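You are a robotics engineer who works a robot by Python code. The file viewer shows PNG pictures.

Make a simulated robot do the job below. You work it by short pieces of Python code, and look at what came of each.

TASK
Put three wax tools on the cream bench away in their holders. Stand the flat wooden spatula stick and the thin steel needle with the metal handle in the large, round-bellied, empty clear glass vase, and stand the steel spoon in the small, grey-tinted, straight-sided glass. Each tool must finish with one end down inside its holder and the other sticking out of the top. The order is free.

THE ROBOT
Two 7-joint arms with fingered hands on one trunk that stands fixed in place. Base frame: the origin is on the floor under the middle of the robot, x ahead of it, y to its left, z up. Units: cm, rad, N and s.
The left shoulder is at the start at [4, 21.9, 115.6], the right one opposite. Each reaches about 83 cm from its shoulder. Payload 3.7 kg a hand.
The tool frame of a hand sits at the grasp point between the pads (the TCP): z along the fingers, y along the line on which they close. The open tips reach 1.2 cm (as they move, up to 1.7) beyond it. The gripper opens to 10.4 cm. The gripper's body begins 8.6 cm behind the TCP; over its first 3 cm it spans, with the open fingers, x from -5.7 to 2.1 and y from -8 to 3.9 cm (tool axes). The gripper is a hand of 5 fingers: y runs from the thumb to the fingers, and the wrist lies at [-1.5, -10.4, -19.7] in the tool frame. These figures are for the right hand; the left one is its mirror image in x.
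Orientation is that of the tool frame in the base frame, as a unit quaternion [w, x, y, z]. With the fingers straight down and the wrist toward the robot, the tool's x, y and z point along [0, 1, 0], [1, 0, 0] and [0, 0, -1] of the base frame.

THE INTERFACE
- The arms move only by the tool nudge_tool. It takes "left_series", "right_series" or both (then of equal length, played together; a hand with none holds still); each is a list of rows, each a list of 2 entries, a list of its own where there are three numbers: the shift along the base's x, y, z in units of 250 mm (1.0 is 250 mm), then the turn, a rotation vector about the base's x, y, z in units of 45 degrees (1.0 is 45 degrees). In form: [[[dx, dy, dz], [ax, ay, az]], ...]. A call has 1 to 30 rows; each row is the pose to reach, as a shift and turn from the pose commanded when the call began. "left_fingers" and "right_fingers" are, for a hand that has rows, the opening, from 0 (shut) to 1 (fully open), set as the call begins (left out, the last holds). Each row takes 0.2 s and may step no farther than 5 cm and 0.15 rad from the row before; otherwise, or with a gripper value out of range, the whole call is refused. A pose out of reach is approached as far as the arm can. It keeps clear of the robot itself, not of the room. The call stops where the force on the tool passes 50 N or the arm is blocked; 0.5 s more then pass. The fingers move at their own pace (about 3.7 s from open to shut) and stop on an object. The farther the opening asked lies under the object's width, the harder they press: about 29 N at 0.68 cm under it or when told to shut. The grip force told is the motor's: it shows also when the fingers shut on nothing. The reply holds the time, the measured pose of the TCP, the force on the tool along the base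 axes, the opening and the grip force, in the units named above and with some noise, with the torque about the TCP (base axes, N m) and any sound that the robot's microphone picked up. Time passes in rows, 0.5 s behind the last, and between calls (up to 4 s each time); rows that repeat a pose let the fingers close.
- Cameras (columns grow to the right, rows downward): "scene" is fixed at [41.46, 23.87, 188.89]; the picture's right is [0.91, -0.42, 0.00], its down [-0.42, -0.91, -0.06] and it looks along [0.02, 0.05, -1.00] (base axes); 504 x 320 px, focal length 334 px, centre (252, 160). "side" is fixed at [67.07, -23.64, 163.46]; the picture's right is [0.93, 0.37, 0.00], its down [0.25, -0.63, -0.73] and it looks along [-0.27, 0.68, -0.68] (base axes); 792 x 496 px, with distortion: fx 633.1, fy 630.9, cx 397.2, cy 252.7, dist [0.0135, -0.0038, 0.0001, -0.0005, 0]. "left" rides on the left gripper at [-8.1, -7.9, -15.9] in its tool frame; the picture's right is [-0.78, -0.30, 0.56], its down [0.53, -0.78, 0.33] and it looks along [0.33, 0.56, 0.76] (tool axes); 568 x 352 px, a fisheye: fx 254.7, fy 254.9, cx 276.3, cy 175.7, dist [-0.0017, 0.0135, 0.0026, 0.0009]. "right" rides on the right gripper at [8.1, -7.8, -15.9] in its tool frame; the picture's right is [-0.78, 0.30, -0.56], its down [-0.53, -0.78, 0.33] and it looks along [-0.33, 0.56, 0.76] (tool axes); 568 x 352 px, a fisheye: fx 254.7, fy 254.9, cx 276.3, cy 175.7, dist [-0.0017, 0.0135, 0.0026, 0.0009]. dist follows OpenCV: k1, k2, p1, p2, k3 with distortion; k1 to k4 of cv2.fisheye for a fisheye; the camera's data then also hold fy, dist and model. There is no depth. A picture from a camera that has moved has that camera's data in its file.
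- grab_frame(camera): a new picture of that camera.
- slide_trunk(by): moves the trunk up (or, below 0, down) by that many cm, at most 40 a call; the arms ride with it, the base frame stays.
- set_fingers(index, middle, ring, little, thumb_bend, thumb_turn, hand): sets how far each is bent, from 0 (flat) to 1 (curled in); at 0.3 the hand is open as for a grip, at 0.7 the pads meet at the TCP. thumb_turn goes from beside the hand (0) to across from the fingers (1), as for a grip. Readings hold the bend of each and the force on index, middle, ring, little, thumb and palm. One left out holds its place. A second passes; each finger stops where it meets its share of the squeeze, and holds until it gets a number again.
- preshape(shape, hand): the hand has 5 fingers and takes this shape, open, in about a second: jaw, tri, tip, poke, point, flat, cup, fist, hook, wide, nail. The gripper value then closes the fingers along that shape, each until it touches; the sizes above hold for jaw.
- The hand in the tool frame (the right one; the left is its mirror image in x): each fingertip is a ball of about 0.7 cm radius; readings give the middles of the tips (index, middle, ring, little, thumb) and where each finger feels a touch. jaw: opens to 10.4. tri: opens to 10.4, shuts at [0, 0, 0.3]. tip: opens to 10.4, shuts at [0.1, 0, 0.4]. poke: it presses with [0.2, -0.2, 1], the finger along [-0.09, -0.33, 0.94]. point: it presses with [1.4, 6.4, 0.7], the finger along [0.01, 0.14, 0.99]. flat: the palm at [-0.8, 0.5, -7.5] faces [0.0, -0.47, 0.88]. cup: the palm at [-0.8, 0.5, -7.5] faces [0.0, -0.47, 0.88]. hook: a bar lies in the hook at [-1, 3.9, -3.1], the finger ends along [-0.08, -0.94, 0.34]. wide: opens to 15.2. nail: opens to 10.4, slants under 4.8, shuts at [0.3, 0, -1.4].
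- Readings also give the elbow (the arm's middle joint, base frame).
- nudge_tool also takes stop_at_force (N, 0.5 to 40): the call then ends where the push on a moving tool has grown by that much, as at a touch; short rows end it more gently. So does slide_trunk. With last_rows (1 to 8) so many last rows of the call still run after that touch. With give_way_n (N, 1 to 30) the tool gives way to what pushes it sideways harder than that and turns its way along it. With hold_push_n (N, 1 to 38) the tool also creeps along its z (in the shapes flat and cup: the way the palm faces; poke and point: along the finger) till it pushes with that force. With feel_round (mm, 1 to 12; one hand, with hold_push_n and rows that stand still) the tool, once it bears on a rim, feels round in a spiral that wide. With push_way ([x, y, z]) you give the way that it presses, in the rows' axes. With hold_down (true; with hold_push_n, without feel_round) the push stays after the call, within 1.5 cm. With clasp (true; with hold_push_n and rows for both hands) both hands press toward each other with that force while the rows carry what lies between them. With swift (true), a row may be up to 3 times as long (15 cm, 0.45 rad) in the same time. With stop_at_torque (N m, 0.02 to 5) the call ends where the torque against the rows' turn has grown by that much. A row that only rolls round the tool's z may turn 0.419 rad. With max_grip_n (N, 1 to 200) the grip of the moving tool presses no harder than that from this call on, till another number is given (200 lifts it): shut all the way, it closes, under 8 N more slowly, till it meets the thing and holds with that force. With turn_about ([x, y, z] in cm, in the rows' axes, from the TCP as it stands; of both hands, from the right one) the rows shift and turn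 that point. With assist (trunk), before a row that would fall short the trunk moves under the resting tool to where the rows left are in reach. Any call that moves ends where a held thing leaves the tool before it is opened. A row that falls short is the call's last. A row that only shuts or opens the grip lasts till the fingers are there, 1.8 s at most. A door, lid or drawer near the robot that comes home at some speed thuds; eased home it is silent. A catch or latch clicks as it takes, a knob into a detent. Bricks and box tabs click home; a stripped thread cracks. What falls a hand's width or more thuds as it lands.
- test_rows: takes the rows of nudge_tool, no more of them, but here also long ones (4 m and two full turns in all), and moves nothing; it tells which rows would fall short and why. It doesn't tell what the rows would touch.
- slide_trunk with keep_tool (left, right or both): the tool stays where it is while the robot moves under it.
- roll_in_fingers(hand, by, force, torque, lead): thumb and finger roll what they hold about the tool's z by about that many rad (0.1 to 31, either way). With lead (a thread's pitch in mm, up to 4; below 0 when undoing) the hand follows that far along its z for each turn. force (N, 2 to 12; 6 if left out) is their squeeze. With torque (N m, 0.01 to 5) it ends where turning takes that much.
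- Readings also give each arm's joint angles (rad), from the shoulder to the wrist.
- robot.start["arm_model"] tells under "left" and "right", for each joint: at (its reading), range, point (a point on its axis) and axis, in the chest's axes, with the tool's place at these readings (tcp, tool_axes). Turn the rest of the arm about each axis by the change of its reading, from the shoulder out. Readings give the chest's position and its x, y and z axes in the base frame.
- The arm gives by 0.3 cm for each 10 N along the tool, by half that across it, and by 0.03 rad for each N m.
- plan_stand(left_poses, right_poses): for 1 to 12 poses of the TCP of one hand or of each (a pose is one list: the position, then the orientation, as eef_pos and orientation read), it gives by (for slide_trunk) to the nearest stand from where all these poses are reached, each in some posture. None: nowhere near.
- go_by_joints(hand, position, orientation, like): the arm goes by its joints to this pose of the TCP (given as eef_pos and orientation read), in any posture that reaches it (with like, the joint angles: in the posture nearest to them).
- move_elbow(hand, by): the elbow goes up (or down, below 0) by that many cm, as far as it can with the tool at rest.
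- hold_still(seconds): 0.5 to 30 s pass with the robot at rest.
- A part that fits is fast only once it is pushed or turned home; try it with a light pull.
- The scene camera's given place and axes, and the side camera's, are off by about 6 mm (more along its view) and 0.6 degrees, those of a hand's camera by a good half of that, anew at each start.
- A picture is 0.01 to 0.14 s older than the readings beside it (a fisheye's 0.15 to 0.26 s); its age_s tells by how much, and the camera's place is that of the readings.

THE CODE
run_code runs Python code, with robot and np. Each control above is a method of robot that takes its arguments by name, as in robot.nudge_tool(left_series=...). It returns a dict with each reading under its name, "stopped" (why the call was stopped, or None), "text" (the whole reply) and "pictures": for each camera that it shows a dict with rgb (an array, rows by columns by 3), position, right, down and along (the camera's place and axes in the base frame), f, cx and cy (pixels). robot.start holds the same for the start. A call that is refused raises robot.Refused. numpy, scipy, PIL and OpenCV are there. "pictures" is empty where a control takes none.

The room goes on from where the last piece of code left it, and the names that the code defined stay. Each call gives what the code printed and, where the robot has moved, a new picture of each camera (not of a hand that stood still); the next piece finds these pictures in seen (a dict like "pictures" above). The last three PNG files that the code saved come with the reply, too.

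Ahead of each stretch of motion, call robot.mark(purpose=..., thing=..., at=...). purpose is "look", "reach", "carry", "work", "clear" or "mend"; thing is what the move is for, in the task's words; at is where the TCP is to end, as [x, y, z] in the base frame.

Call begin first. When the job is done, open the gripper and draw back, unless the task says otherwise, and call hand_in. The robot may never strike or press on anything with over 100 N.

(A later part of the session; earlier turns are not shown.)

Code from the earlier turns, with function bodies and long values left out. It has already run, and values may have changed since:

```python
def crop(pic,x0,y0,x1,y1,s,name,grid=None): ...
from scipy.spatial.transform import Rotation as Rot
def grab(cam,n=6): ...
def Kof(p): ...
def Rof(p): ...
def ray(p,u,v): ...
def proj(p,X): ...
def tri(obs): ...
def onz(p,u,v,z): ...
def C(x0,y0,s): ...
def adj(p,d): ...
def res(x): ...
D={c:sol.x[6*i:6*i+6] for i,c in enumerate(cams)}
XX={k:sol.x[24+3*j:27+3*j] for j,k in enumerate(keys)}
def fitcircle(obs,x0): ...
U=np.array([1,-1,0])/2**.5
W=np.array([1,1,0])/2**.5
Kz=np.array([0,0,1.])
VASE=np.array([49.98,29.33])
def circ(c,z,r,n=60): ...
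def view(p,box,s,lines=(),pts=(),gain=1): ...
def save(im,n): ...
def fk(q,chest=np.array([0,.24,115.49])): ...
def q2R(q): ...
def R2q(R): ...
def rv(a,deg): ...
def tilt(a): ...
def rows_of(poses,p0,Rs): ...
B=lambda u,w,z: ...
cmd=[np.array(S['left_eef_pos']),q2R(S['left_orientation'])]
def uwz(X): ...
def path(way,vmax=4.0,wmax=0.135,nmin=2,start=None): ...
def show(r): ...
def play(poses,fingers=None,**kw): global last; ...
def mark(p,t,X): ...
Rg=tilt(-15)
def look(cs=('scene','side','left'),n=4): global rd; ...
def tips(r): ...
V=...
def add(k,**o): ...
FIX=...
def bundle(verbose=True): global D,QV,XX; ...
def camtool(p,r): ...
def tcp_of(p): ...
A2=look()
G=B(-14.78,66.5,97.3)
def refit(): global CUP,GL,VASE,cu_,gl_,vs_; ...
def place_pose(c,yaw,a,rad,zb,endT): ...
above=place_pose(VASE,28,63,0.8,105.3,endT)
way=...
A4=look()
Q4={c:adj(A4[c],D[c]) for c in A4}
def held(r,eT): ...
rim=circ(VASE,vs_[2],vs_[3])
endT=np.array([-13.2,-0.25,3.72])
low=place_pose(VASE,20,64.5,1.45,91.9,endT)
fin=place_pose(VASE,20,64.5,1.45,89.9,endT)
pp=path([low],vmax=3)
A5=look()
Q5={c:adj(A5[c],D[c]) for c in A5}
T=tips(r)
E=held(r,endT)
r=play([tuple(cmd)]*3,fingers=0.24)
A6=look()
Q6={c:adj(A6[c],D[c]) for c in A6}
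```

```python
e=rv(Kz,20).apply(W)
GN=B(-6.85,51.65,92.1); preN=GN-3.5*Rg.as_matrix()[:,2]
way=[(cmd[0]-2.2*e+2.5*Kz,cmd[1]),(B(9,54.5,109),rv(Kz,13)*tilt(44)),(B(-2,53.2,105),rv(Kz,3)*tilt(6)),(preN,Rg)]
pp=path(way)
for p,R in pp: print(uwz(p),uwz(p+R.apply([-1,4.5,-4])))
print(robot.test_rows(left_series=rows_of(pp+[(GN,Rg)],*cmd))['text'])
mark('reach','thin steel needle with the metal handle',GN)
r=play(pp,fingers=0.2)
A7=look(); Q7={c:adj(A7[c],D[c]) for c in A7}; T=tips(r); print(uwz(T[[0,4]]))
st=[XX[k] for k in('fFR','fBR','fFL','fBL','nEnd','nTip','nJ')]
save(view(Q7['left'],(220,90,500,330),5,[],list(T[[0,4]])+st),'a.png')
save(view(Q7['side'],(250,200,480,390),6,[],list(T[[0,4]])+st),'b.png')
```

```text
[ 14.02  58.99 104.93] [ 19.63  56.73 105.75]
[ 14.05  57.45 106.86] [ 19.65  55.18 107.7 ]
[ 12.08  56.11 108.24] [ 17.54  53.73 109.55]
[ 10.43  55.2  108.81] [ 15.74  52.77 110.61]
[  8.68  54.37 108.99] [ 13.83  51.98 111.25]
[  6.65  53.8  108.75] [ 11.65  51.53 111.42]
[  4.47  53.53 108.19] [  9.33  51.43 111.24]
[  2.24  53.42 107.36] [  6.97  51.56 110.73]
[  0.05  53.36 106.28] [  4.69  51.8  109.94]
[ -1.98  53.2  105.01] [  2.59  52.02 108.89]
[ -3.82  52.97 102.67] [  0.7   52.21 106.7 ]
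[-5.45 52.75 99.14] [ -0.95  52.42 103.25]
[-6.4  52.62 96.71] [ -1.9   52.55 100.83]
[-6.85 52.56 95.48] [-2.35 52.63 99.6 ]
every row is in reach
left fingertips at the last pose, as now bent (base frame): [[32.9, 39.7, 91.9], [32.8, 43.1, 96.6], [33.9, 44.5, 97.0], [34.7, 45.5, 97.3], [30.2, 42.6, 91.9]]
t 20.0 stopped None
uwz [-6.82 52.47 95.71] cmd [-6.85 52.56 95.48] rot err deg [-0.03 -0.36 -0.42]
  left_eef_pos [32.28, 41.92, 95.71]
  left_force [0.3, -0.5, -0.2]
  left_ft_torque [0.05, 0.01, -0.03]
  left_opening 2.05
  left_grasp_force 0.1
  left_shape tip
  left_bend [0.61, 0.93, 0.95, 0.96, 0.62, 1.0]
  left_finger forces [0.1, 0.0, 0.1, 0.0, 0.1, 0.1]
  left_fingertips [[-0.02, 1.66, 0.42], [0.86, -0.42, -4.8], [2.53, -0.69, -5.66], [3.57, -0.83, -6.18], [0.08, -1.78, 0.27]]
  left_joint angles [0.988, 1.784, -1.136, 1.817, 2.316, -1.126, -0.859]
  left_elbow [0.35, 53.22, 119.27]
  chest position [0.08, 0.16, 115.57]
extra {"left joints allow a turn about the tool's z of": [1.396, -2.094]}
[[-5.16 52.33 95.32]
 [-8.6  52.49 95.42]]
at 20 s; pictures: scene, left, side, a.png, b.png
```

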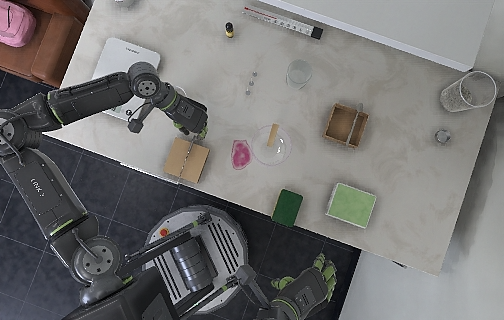

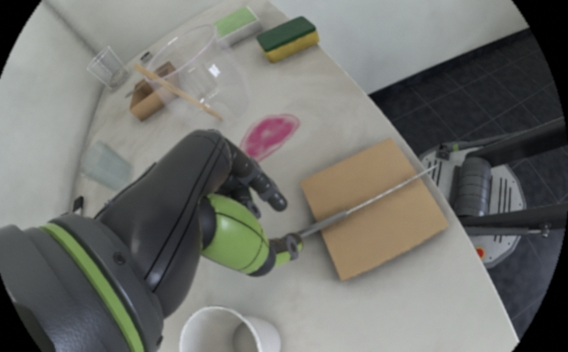

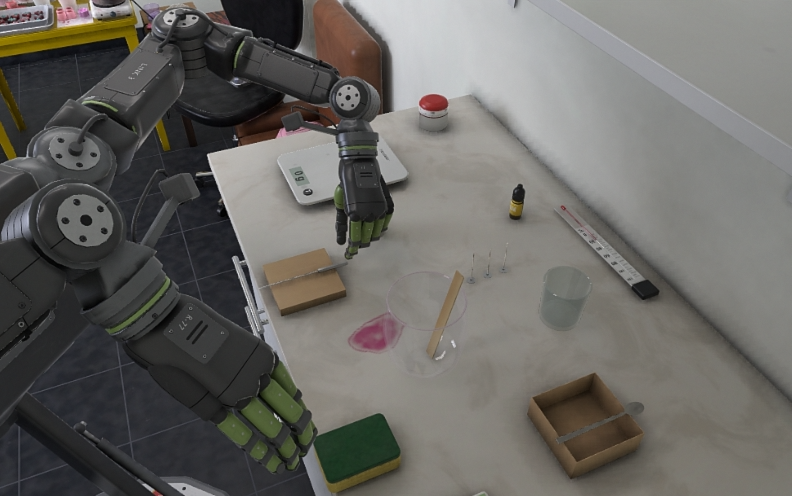

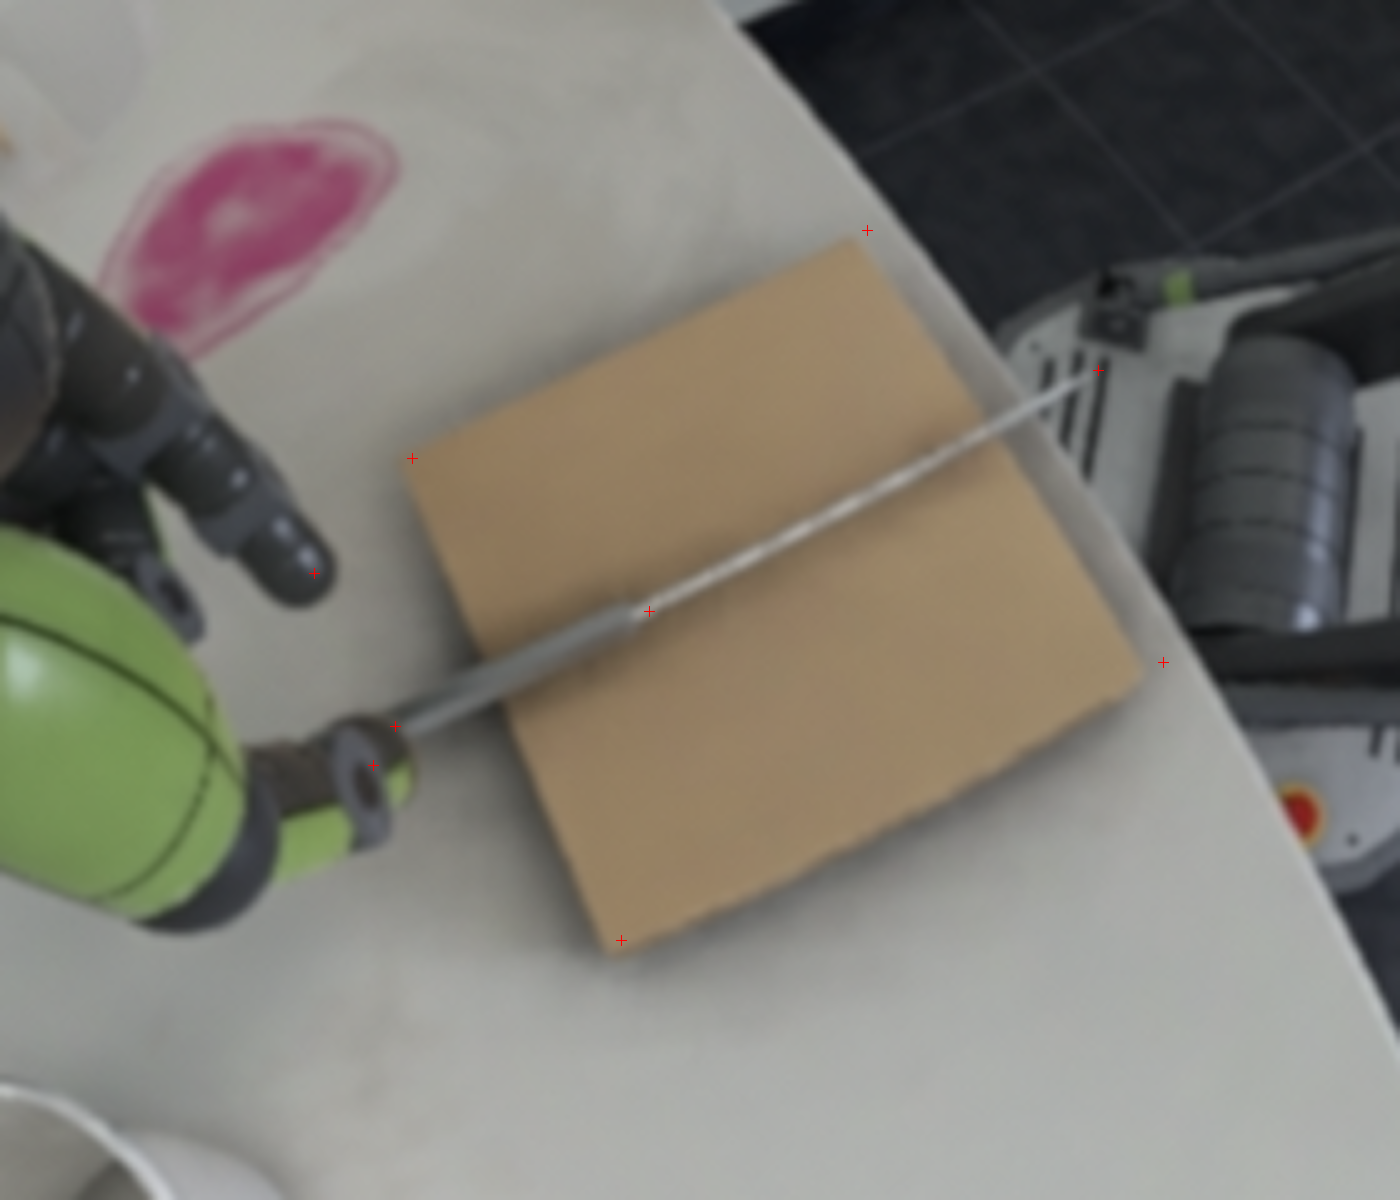

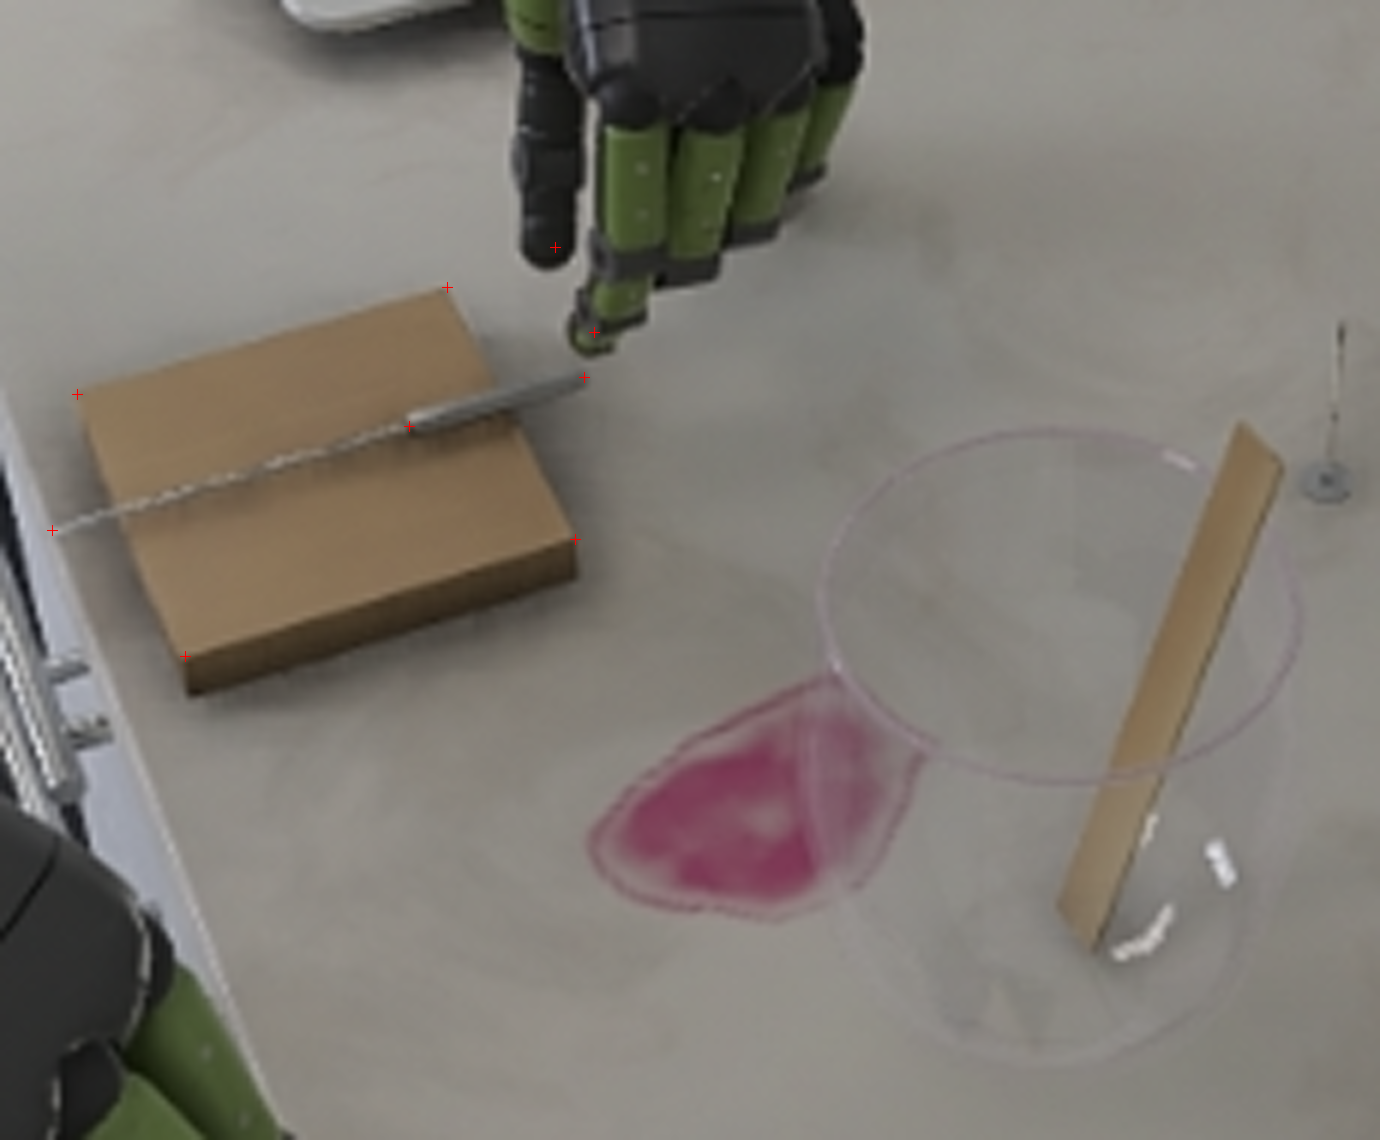

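```python
V['l2']=('left',A2['left']); V['l7']=('left',A7['left']); V['l4']=('left',A4['left'])
l2=C(220,50,5); l7=C(220,90,5); d7=C(250,200,6); l4=C(240,40,4)
add('fFR',l2=l2(1088,83),l7=l7(853,235)); add('fBR',l2=l2(792,217),l7=l7(400,461)); add('fFL',l2=l2(1352,335),l7=l7(1146,675)); add('fBL',l7=l7(609,954))
add('nEnd',l2=l2(833,371)); add('nTip',l2=l2(1270,161),l7=l7(1088,378)); add('nJ',l2=l2(1005,291),l7=l7(632,614))
add('st1',l2=l2(537,203)); add('st2',l2=l2(458,158)); add('st3',l2=l2(583,88),l7=l7(238,213))
add('stFarR',l2=l2(240,872)); add('stFarL',l2=l2(268,962)); add('stNearR',l2=l2(1052,470)); add('stNearL',l2=l2(1103,543))
add('w1',l4=l4(953,675)); add('w2',l4=l4(904,677)); add('w3',l4=l4(859,678)); add('oBL',l4=l4(602,149))
FIX+=[('side',T[4],d7(549,243),1),('side',T[0],d7(592,333),1),('l7',T[0],l7(298,568),1.5),('l7',T[4],l7(372,762),2)]
bundle()
save(np.hstack([view(Q7['scene'],(240,110,305,175),12),view(Q7['left'],(120,15,250,145),6)]),'a.png')
```

```text
scene [0.19 0.02 0.55] [ 0.07 -0.25 -0.44]
side [-0.06  0.08  0.04] [ 0.11 -0.25 -0.22]
left [-0.32  0.13 -0.29] [-0.08  0.3   0.16]
right [-0.08  0.14  0.2 ] [-0.06 -0.02  0.47]
left [-0.03 -0.    0.07] [-0.04  0.04 -0.  ]
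right [-0.01  0.01  0.  ] [-0.01 -0.    0.03]
l1 [-0.09  0.14  0.01] [ 0.08  0.07 -0.04]
l2 [ 0.05 -0.08 -0.09] [-0.03 -0.15  0.02]
l7 [ 0.06  0.02 -0.01] [ 0.02 -0.02  0.02]
l4 [-0.02 -0.01 -0.  ] [-0.02  0.03  0.01]
fFR [-1.7  40.   91.57] {'scene': [0.2, -0.1], 'side': [-0.0, 0.2], 'left': [-1.2, -0.5], 'l1': [0.3, -0.1], 'l2': [0.1, -0.1], 'l7': [0.2, 0.1]}
fBR [-1.73 50.43 91.49] {'scene': [0.1, -0.0], 'side': [0.1, 0.2], 'left': [-0.2, 0.6], 'l1': [-0.1, -0.4], 'l2': [-0.2, -0.1], 'l7': [0.2, 0.2]}
fFL [-12.17  39.96  91.51] {'scene': [-0.2, -0.5], 'side': [-0.1, 0.4], 'left': [-1.3, -0.5], 'l1': [-0.1, 0.6], 'l2': [0.5, -0.1], 'l7': [0.1, -0.3]}
fBL [-12.16  50.43  91.58] {'side': [0.0, 0.2], 'left': [-0.1, 0.4], 'scene': [-0.4, -0.2], 'l7': [-0.1, -0.2]}
w1 [ 3.08 70.14 90.13] {'scene': [0.3, 0.0], 'side': [-0.0, -0.0], 'left': [0.4, 0.4], 'right': [0.1, -0.1], 'l4': [-0.2, 0.1]}
w2 [ 2.99 73.23 90.06] {'scene': [0.1, -0.2], 'side': [-0.0, -0.0], 'left': [0.3, 0.0], 'right': [0.1, 0.0], 'l4': [-0.1, 0.1]}
w3 [ 2.97 76.18 90.07] {'scene': [-0.1, -0.2], 'side': [-0.1, 0.0], 'right': [0.3, -0.4], 'l4': [0.3, 0.0]}
btn [-27.36  52.49  92.  ] {'scene': [0.1, 0.0], 'side': [0.5, 0.1], 'left': [0.1, -0.1], 'l1': [0.3, 0.1]}
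stFarL [-15.79  67.64  97.24] {'scene': [-0.1, -0.2], 'side': [-0.3, 0.2], 'l2': [-0.1, -0.0]}
stFarR [-14.17  67.61  97.22] {'scene': [0.0, -0.0], 'side': [0.1, -0.0], 'l1': [-0.0, 0.2], 'l2': [0.1, -0.1]}
nEnd [-6.93 52.57 91.97] {'scene': [0.3, -0.0], 'side': [-0.7, -0.5], 'left': [0.7, 0.1], 'l1': [-0.6, -0.1], 'l2': [-0.1, 0.3]}
st1 [ 4.04 55.38 90.11] {'scene': [0.1, 0.3], 'side': [0.5, -0.5], 'left': [0.1, -0.6], 'right': [0.0, 0.0], 'l1': [0.2, 0.5], 'l2': [0.3, -0.1]}
st2 [ 7.31 56.59 90.13] {'scene': [-0.2, 0.3], 'side': [0.1, -0.5], 'left': [0.4, -0.3], 'right': [0.0, 0.2], 'l1': [-0.1, -0.0], 'l2': [-0.2, 0.3]}
st3 [ 7.87 51.89 90.15] {'scene': [0.2, 0.4], 'side': [0.3, -0.3], 'left': [0.5, 0.5], 'right': [0.0, 0.4], 'l1': [0.0, -0.1], 'l2': [0.1, 0.2], 'l7': [-1.2, -0.1]}
oBL [28.11 75.01 93.96] {'scene': [-0.4, 0.3], 'side': [0.0, 0.2], 'left': [-0.5, 0.2], 'right': [-0.7, -0.2], 'l4': [-0.3, -0.5]}
oBR [37.95 75.   94.  ] {'scene': [-0.2, 0.2], 'side': [0.1, -0.0], 'left': [0.1, -0.2], 'right': [-0.2, 0.0]}
oFR [37.92 65.14 94.05] {'scene': [0.0, -0.3], 'side': [0.1, -0.2], 'left': [0.3, 0.0], 'right': [0.2, 0.2]}
oFL [28.16 65.16 94.03] {'scene': [0.2, -0.3], 'side': [-0.2, 0.1], 'left': [-0.2, -0.2], 'right': [-0.1, 0.2]}
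spEnd [34.79 64.51 94.15] {'scene': [-0.3, -0.7], 'side': [-0.1, 0.2], 'left': [0.2, -0.1], 'right': [0.1, -0.4]}
spTip [34.88 77.44 94.14] {'scene': [0.2, 0.0], 'side': [-0.1, 0.1], 'left': [-0.2, -0.1], 'right': [-0.3, -0.1]}
gBL [36.42 53.59 92.99] {'scene': [0.1, 0.4], 'left': [-0.5, -0.0], 'right': [-0.1, 0.2]}
gBR [47.68 53.67 92.81] {'scene': [-0.1, -0.2], 'left': [-0.0, -0.1], 'right': [0.1, 0.1]}
gFR [47.63 44.57 92.7 ] {'scene': [-0.1, 0.1], 'left': [0.1, 0.2], 'right': [0.1, -0.2]}
gFL [36.41 44.48 92.95] {'scene': [0.1, 0.4], 'left': [-0.0, 0.1], 'right': [-0.1, -0.1]}
stNearR [-14.13  52.67  97.24] {'l1': [-0.2, 0.1], 'side': [0.0, 0.0], 'scene': [-0.1, 0.0], 'l2': [0.1, -0.1]}
stNearL [-15.69  52.71  97.22] {'l1': [-0.1, 0.2], 'side': [0.5, 0.1], 'scene': [0.1, 0.1], 'l2': [0.3, -0.1]}
nTip [-6.98 37.94 91.99] {'l1': [-0.4, 0.3], 'side': [-0.6, -0.1], 'l2': [0.3, -0.2], 'l7': [-0.3, 0.0]}
nJ [-6.97 47.67 92.01] {'l1': [0.2, -0.3], 'side': [-0.0, 0.2], 'left': [-1.0, -0.2], 'l2': [-0.8, 0.0], 'l7': [0.6, 0.2]}
l1 [ 0.37 -0.87]
l1 [-2.58  0.64]
side [-0.25 -0.64]
side [ 0.14 -0.04]
scene [-0.33  0.35]
scene [ 0.44 -0.03]
left [1.3  0.53]
left [-2.1   0.44]
side [0.38 0.29]
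side [-0.26 -0.52]
l7 [1.38 1.18]
l7 [-1.91  0.73]
at 20 s; pictures: a.png
```

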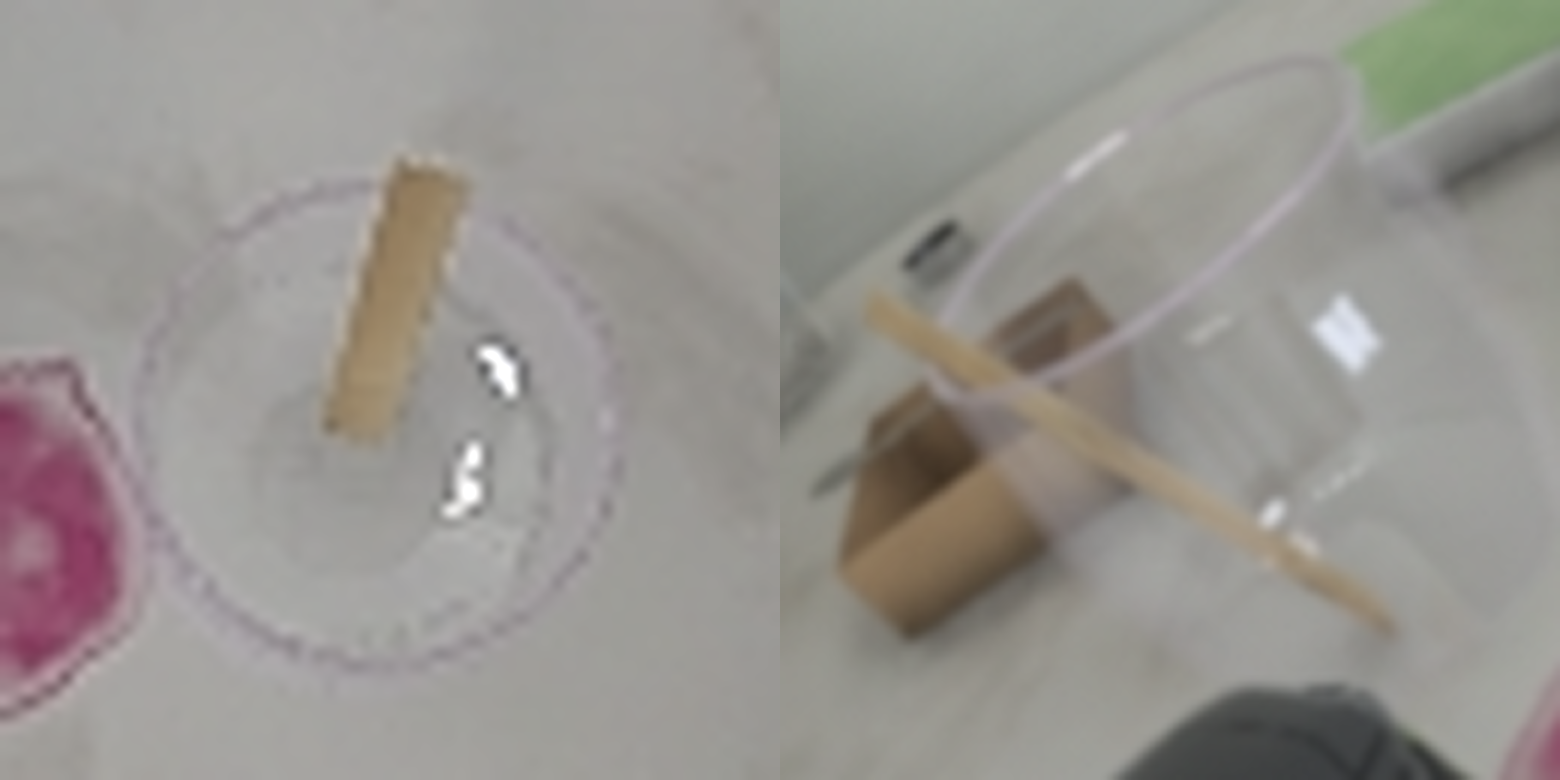

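```python
GN=B(-6.92,51.74,92.0)
mark('reach','thin steel needle with the metal handle',GN)
r=play(path([(GN,Rg)],vmax=1.5))
A8=look(); Q8={c:adj(A8[c],D[c]) for c in A8}; T=tips(r); print(uwz(T[[0,4]]),uwz(tcp_of(A8['left'])[0]))
st=[XX[k] for k in('fFR','fBR','fFL','fBL','nEnd','nTip','nJ')]
save(np.hstack([view(Q8['left'],(240,170,350,280),8,[],list(T[[0,4]])+st),view(Q8['side'],(305,225,375,295),12,[],list(T[[0,4]])+st)[:, :]][0:1]),'a.png')
save(view(Q8['side'],(305,225,375,295),12,[],list(T[[0,4]])+st),'b.png')
```

```text
t 21.4 stopped None
uwz [-7.01 51.63 92.1 ] cmd [-6.92 51.74 92.  ] rot err deg [ 0.18 -0.51 -0.17]
  left_eef_pos [31.55, 41.46, 92.1]
  left_force [0.4, 0.3, -0.4]
  left_ft_torque [-0.01, -0.01, 0.0]
  left_opening 2.05
  left_grasp_force 0.1
  left_shape tip
  left_bend [0.61, 0.93, 0.95, 0.96, 0.62, 1.0]
  left_finger forces [0.0, 0.0, 0.1, 0.0, 0.1, 0.0]
  left_fingertips [[-0.02, 1.66, 0.42], [0.86, -0.42, -4.8], [2.53, -0.69, -5.66], [3.57, -0.83, -6.18], [0.08, -1.78, 0.27]]
  left_joint angles [0.949, 1.784, -1.22, 1.841, 2.323, -1.018, -0.927]
  left_elbow [0.48, 53.33, 119.05]
  chest position [0.07, 0.16, 115.57]
extra {"left joints allow a turn about the tool's z of": [2.443, -2.269]}
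[[-5.35 51.5  91.71]
 [-8.79 51.64 91.81]] [-6.82 51.66 92.19]
at 21 s; pictures: scene, left, side, a.png, b.png
```

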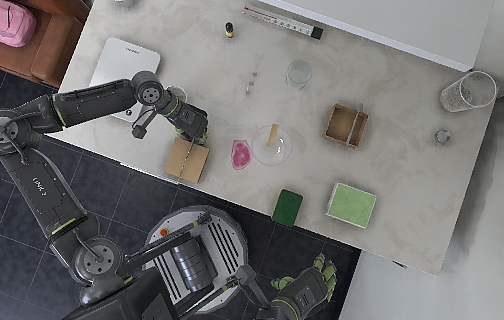

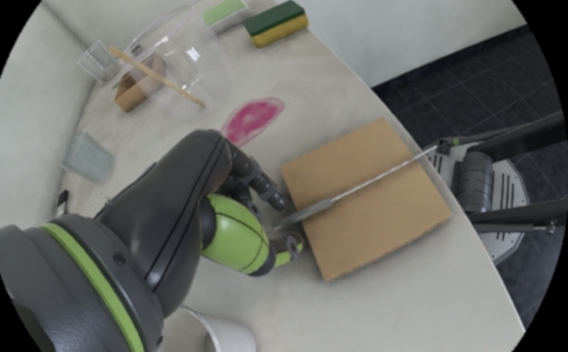

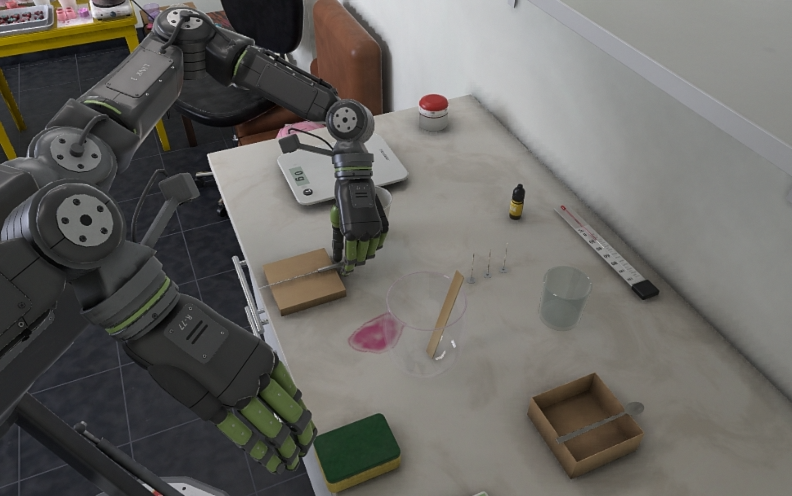

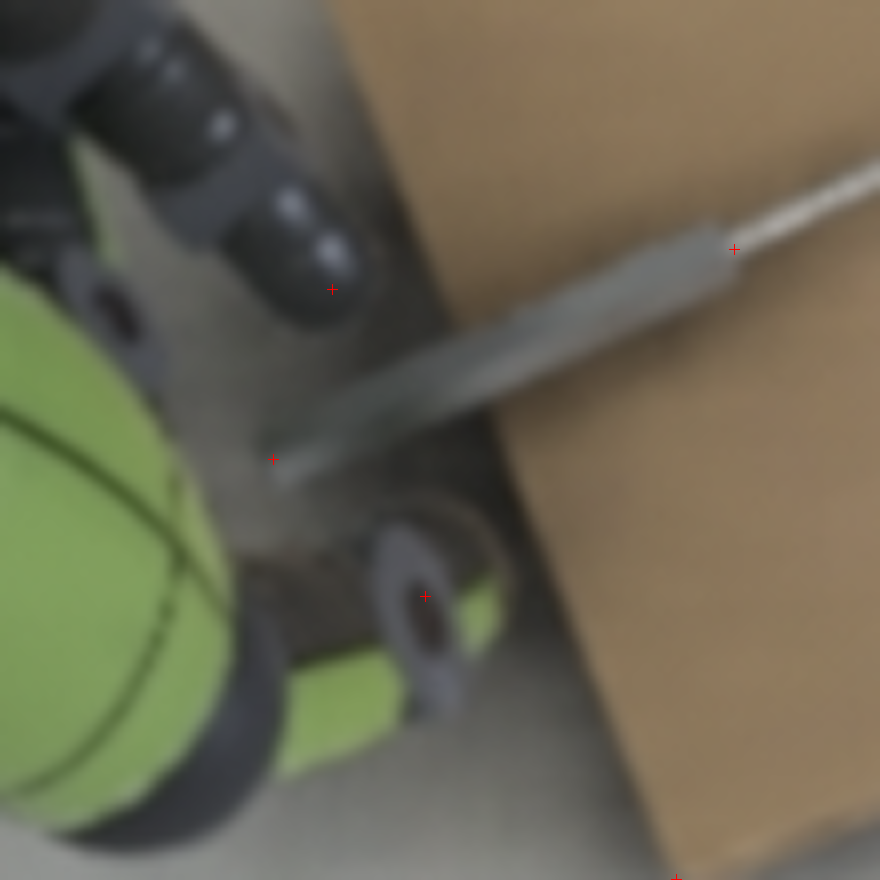

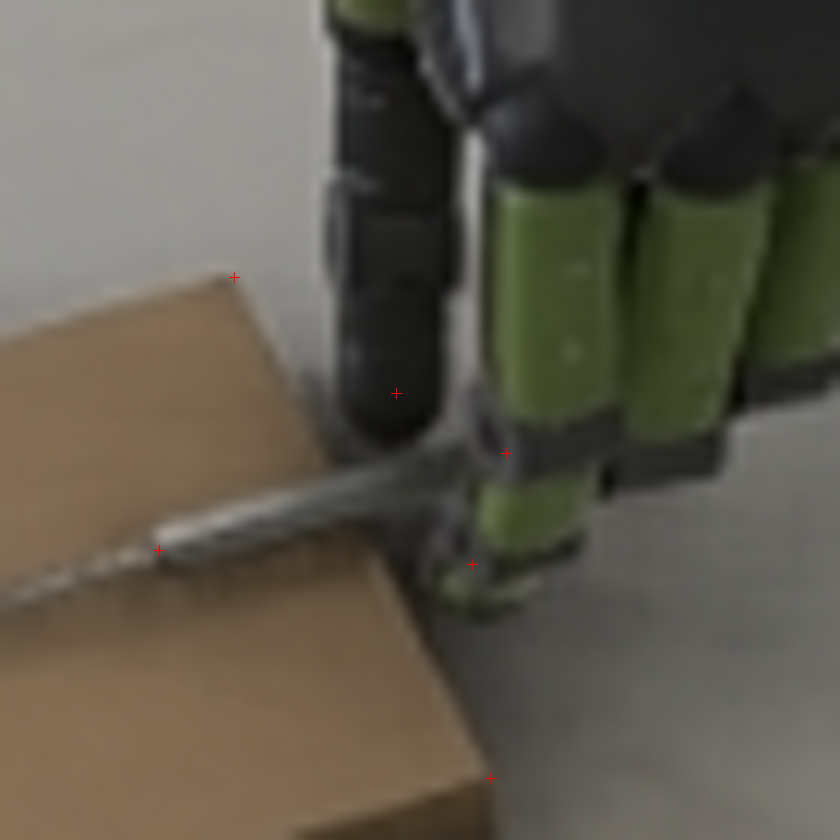

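```python
GN=GN+0.06*U+0.03*Kz
r=play([(GN,Rg)]*7,fingers=0.0,max_grip_n=7)
A9=look(); Q9={c:adj(A9[c],D[c]) for c in A9}; T=tips(r); print(uwz(T[[0,4]]),uwz(tcp_of(A9['left'])[0]))
save(view(Q9['left'],(240,110,470,290),5,[],st),'a.png')
save(view(Q9['side'],(250,225,375,320),9,[],st),'b.png')
refit()
sc=C(240,110,12)
STK=[tri([(QV['scene'],*sc(*a)),(QV['side'],*d7(*b))]) for a,b in [((398,158),(1241,421)),((468,178),(1284,466)),((323,432),(1058,908)),((385,445),(1095,950))]]
for X,e_ in STK: print(uwz(X),e_)
```

```text
t 23.7 stopped None
uwz [-7.01 51.64 92.09] cmd [-6.86 51.74 92.03] rot err deg [ 0.18 -0.51 -0.17]
  left_eef_pos [31.56, 41.47, 92.09]
  left_force [-0.7, -1.2, -0.2]
  left_mean force [0.2, 0.02, 0.32]
  left_ft_torque [0.0, 0.02, -0.02]
  left_opening 0.25
  left_grasp_force 7.0
  left_shape tip
  left_bend [0.69, 1.0, 1.0, 1.0, 0.68, 1.0]
  left_finger forces [6.1, 0.0, 0.0, 0.1, 6.2, 0.1]
  left_fingertips [[-0.12, 0.76, 0.45], [0.87, -0.28, -5.78], [2.47, -0.64, -6.45], [3.72, -0.64, -7.05], [0.06, -0.98, 0.31]]
  left_touch [[-0.11, 0.2, 0.44], None, None, None, [-0.19, -0.4, 0.31]]
  left_joint angles [0.949, 1.784, -1.22, 1.841, 2.323, -1.019, -0.927]
  left_elbow [0.48, 53.33, 119.05]
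  chest position [0.08, 0.16, 115.57]
extra {'left_mean force': [0.2, 0.02, 0.32], 'left_touch': [[-0.11, 0.2, 0.44], None, None, None, [-0.19, -0.4, 0.31]], 'right_mean force': [-0.02, -0.07, 0.06], "left joints allow a turn about the tool's z of": [2.443, -2.269]}
[[-6.25 51.41 91.69]
 [-7.99 51.62 91.77]] [-6.83 51.67 92.19]
[ 50.13  29.43 102.98   5.15] [ 14.64  56.25 102.98]
[66.51 45.01 97.49  3.38] [15.2  78.86 97.49]
[31.89 53.13 97.01  3.47] [-15.02  60.12  97.01]
[ 13.    61.4  104.88] [0.07, 0.07]
[ 14.55  61.57 104.83] [0.0, 0.0]
[13.64 57.07 90.66] [0.0, 0.0]
[15.18 57.29 90.74] [0.02, 0.02]
at 24 s; pictures: scene, left, side, a.png, b.png
```

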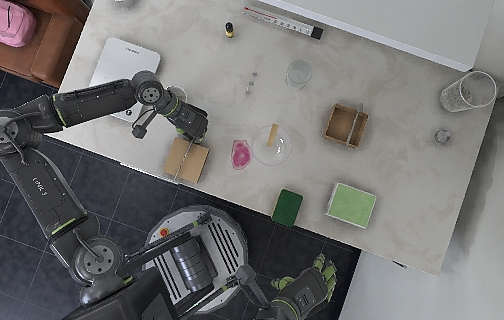

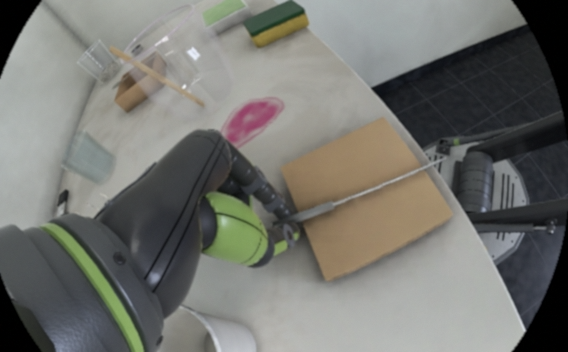

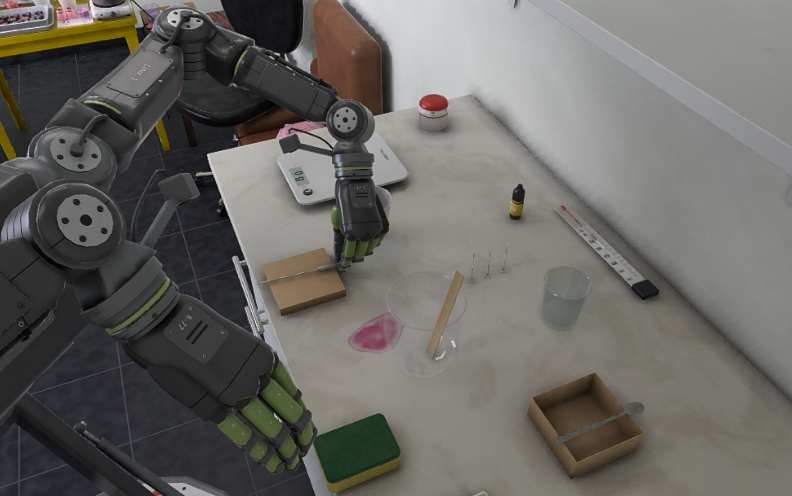

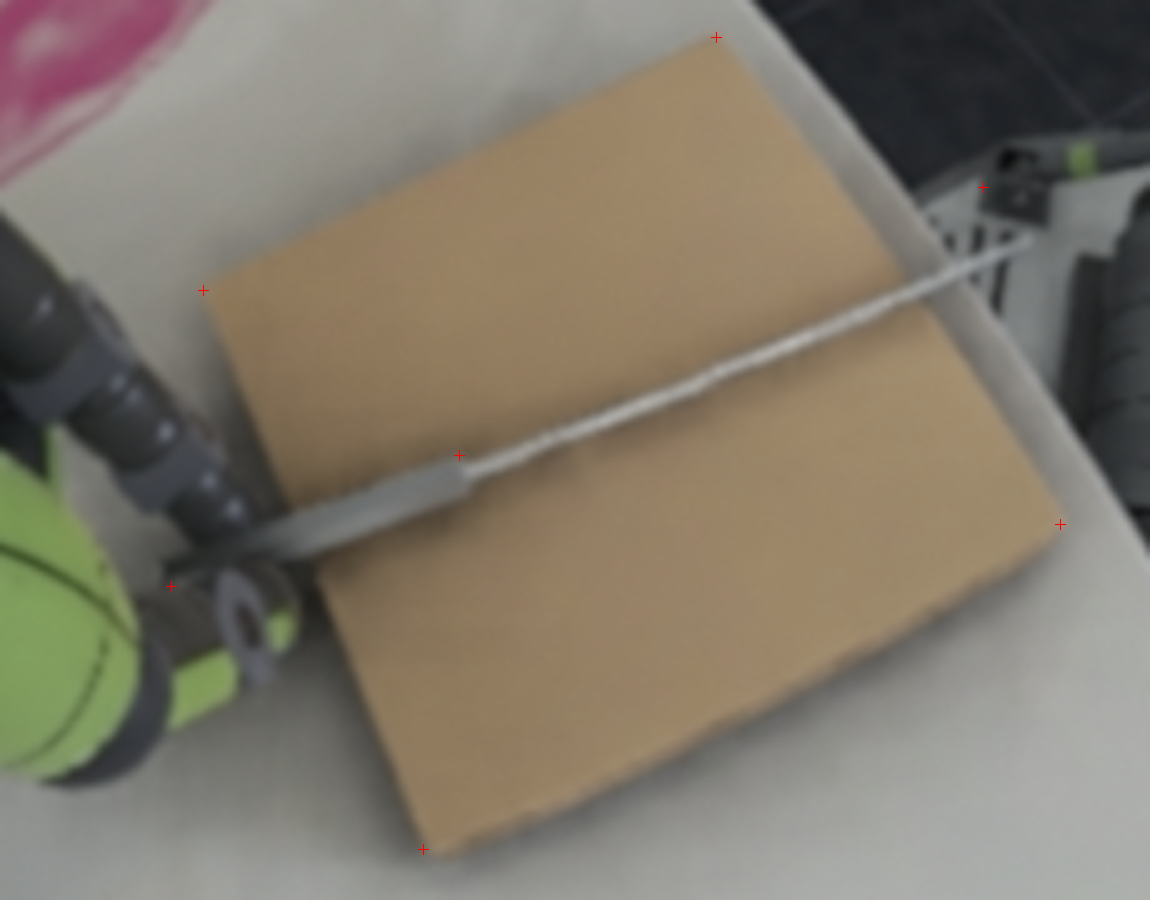

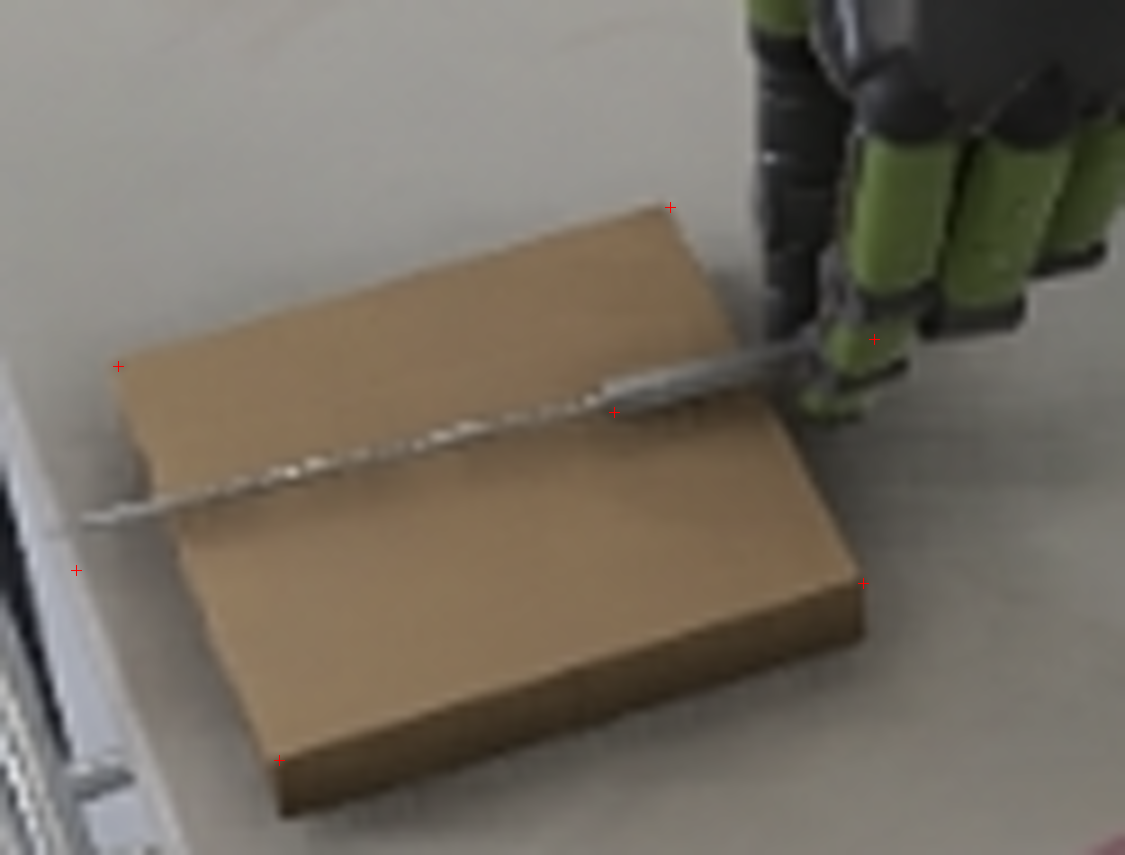

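```python
X,e_=tri([(Q9['left'],*C(240,110,5)(1030,240)),(Q9['side'],*C(250,225,9)(45,527))]); print(uwz(X),e_)
tcp=B(-6.95,51.65,92.13); Rm=q2R(r['left_orientation'])
nT=Rm.inv().apply(X-tcp); nG=np.array([-0.1,-0.1,0.33]); print(nT,np.linalg.norm(nT-nG))
def stand(c,hyaw,a,lyaw,lean,rad,zb,eT,gT):
    R=rv(Kz,hyaw)*tilt(a); e=rv(Kz,lyaw).apply(W)
    n=R.apply(gT-eT); n/=np.linalg.norm(n); m=e*np.sin(np.radians(lean))+Kz*np.cos(np.radians(lean))
    ax=np.cross(n,m); R=Rot.from_rotvec(ax/np.linalg.norm(ax)*np.arctan2(np.linalg.norm(ax),n@m))*R
    return np.r_[c,zb]+rad*e-R.apply(eT),R
above=stand(VASE,-40,65,-72,10,1.3,104.8,nT,nG); fin=stand(VASE,-40,65,-72,10,1.35,90.5,nT,nG)
print(uwz(fin[0]),uwz(fin[1].as_matrix().T))
way=[(GN+Kz*5,Rg),(B(-4.5,52,107),rv(Kz,-4)*tilt(-2)),(B(3,53.5,116),rv(Kz,-16)*tilt(22)),(B(11,55.5,119.3),rv(Kz,-30)*tilt(46)),above]
pp=path(way)
for p,R in pp: print(uwz(p),uwz(p+R.apply(nT)))
print(robot.test_rows(left_series=rows_of(pp+[fin],*cmd))['text'])
```

```text
[-8.19 37.76 91.97] [0.08, 0.08]
[-13.41  -1.2    3.64] 13.760814120083312
[ 18.1   57.14 104.27] [[ 0.26  0.28  0.92]
 [ 0.76 -0.65 -0.01]
 [ 0.59  0.71 -0.38]]
[-6.86 51.74 93.36] [-8.06 37.84 93.32]
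[-6.86 51.74 96.03] [-8.06 37.84 95.99]
[ -6.58  51.77 100.01] [-7.89 37.89 99.55]
[ -5.62  51.86 103.89] [ -7.32  38.14 102.08]
[ -4.23  52.04 107.63] [ -6.46  38.71 104.19]
[ -2.25  52.39 110.9 ] [ -5.14  39.72 105.84]
[ -0.01  52.85 113.52] [ -3.55  41.07 106.94]
[  2.29  53.34 115.52] [ -1.78  42.65 107.54]
[  4.53  53.86 116.94] [  0.09  44.42 107.68]
[  6.73  54.42 118.15] [  2.1   46.35 107.75]
[  8.95  54.99 119.01] [  4.33  48.4  107.62]
[ 11.22  55.55 119.3 ] [  6.87  50.49 107.05]
[ 13.5   56.09 119.27] [  9.67  52.58 106.32]
[ 15.78  56.61 119.07] [ 12.68  54.65 105.61]
[ 17.29  56.95 118.78] [ 14.79  55.99 105.09]
[ 18.05  57.12 118.57] [ 15.87  56.65 104.8 ]
every row is in reach
left fingertips at the last pose, as now bent (base frame): [[53.5, 26.9, 104.1], [48.1, 27.4, 107.4], [48.1, 27.7, 109.2], [48.1, 27.7, 110.5], [53.4, 28.5, 104.3]]
at 24 s; pictures: scene, side
```

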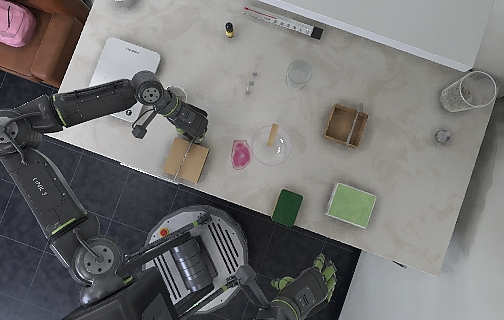

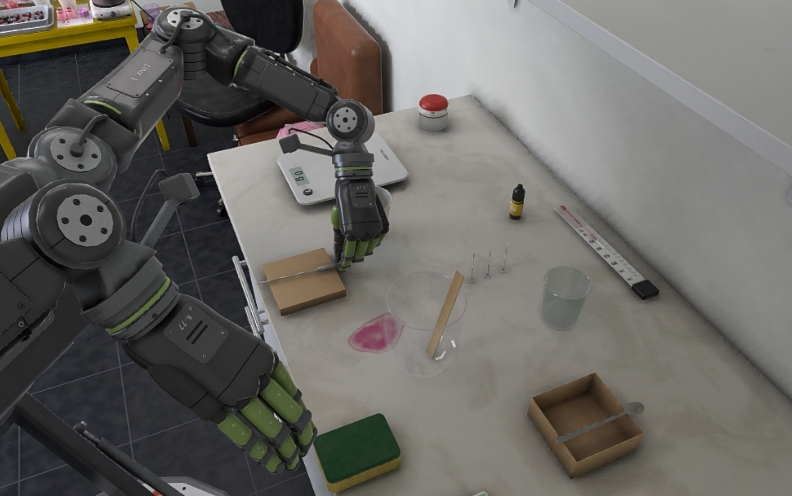

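```python
mark('carry','thin steel needle with the metal handle',fin[0])
r=play(pp)
Aa=look(); Qa={c:adj(Aa[c],D[c]) for c in Aa}; T=tips(r)
E=held(r,nT); rim=circ(VASE,vs_[2],vs_[3])
save(view(Qa['left'],(240,40,560,290),4,[rim,circ(VASE,90.6,2.5)],[E,T[0],T[4]]),'a.png')
save(view(Qa['side'],(340,160,520,390),5,[],[E,T[0],T[4]]),'b.png')
```

```text
t 27.5 stopped None
uwz [ 18.05  56.94 118.89] cmd [ 18.05  57.12 118.57] rot err deg [-0.06 -0.14 -0.01]
  left_eef_pos [53.02, 27.5, 118.89]
  left_force [-0.5, -0.4, -0.4]
  left_ft_torque [-0.02, -0.05, 0.01]
  left_opening 0.25
  left_grasp_force 6.9
  left_shape tip
  left_bend [0.69, 1.0, 1.0, 1.0, 0.68, 1.0]
  left_finger forces [6.2, 0.0, 0.1, 0.1, 6.1, 0.0]
  left_fingertips [[-0.12, 0.76, 0.45], [0.87, -0.28, -5.78], [2.54, -0.5, -6.45], [3.71, -0.68, -7.11], [0.0, -0.96, 0.33]]
  left_touch [[-0.1, 0.23, 0.44], None, None, None, [-0.1, -0.37, 0.32]]
  left_joint angles [1.115, 1.237, -0.579, 2.025, 1.506, -0.89, -1.175]
  left_elbow [14.98, 51.49, 112.07]
  chest position [0.11, 0.15, 115.55]
extra {'left_touch': [[-0.1, 0.23, 0.44], None, None, None, [-0.1, -0.37, 0.32]], "left joints allow a turn about the tool's z of": [3.491, -3.142]}
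at 27 s; pictures: scene, left, side, a.png, b.png
```

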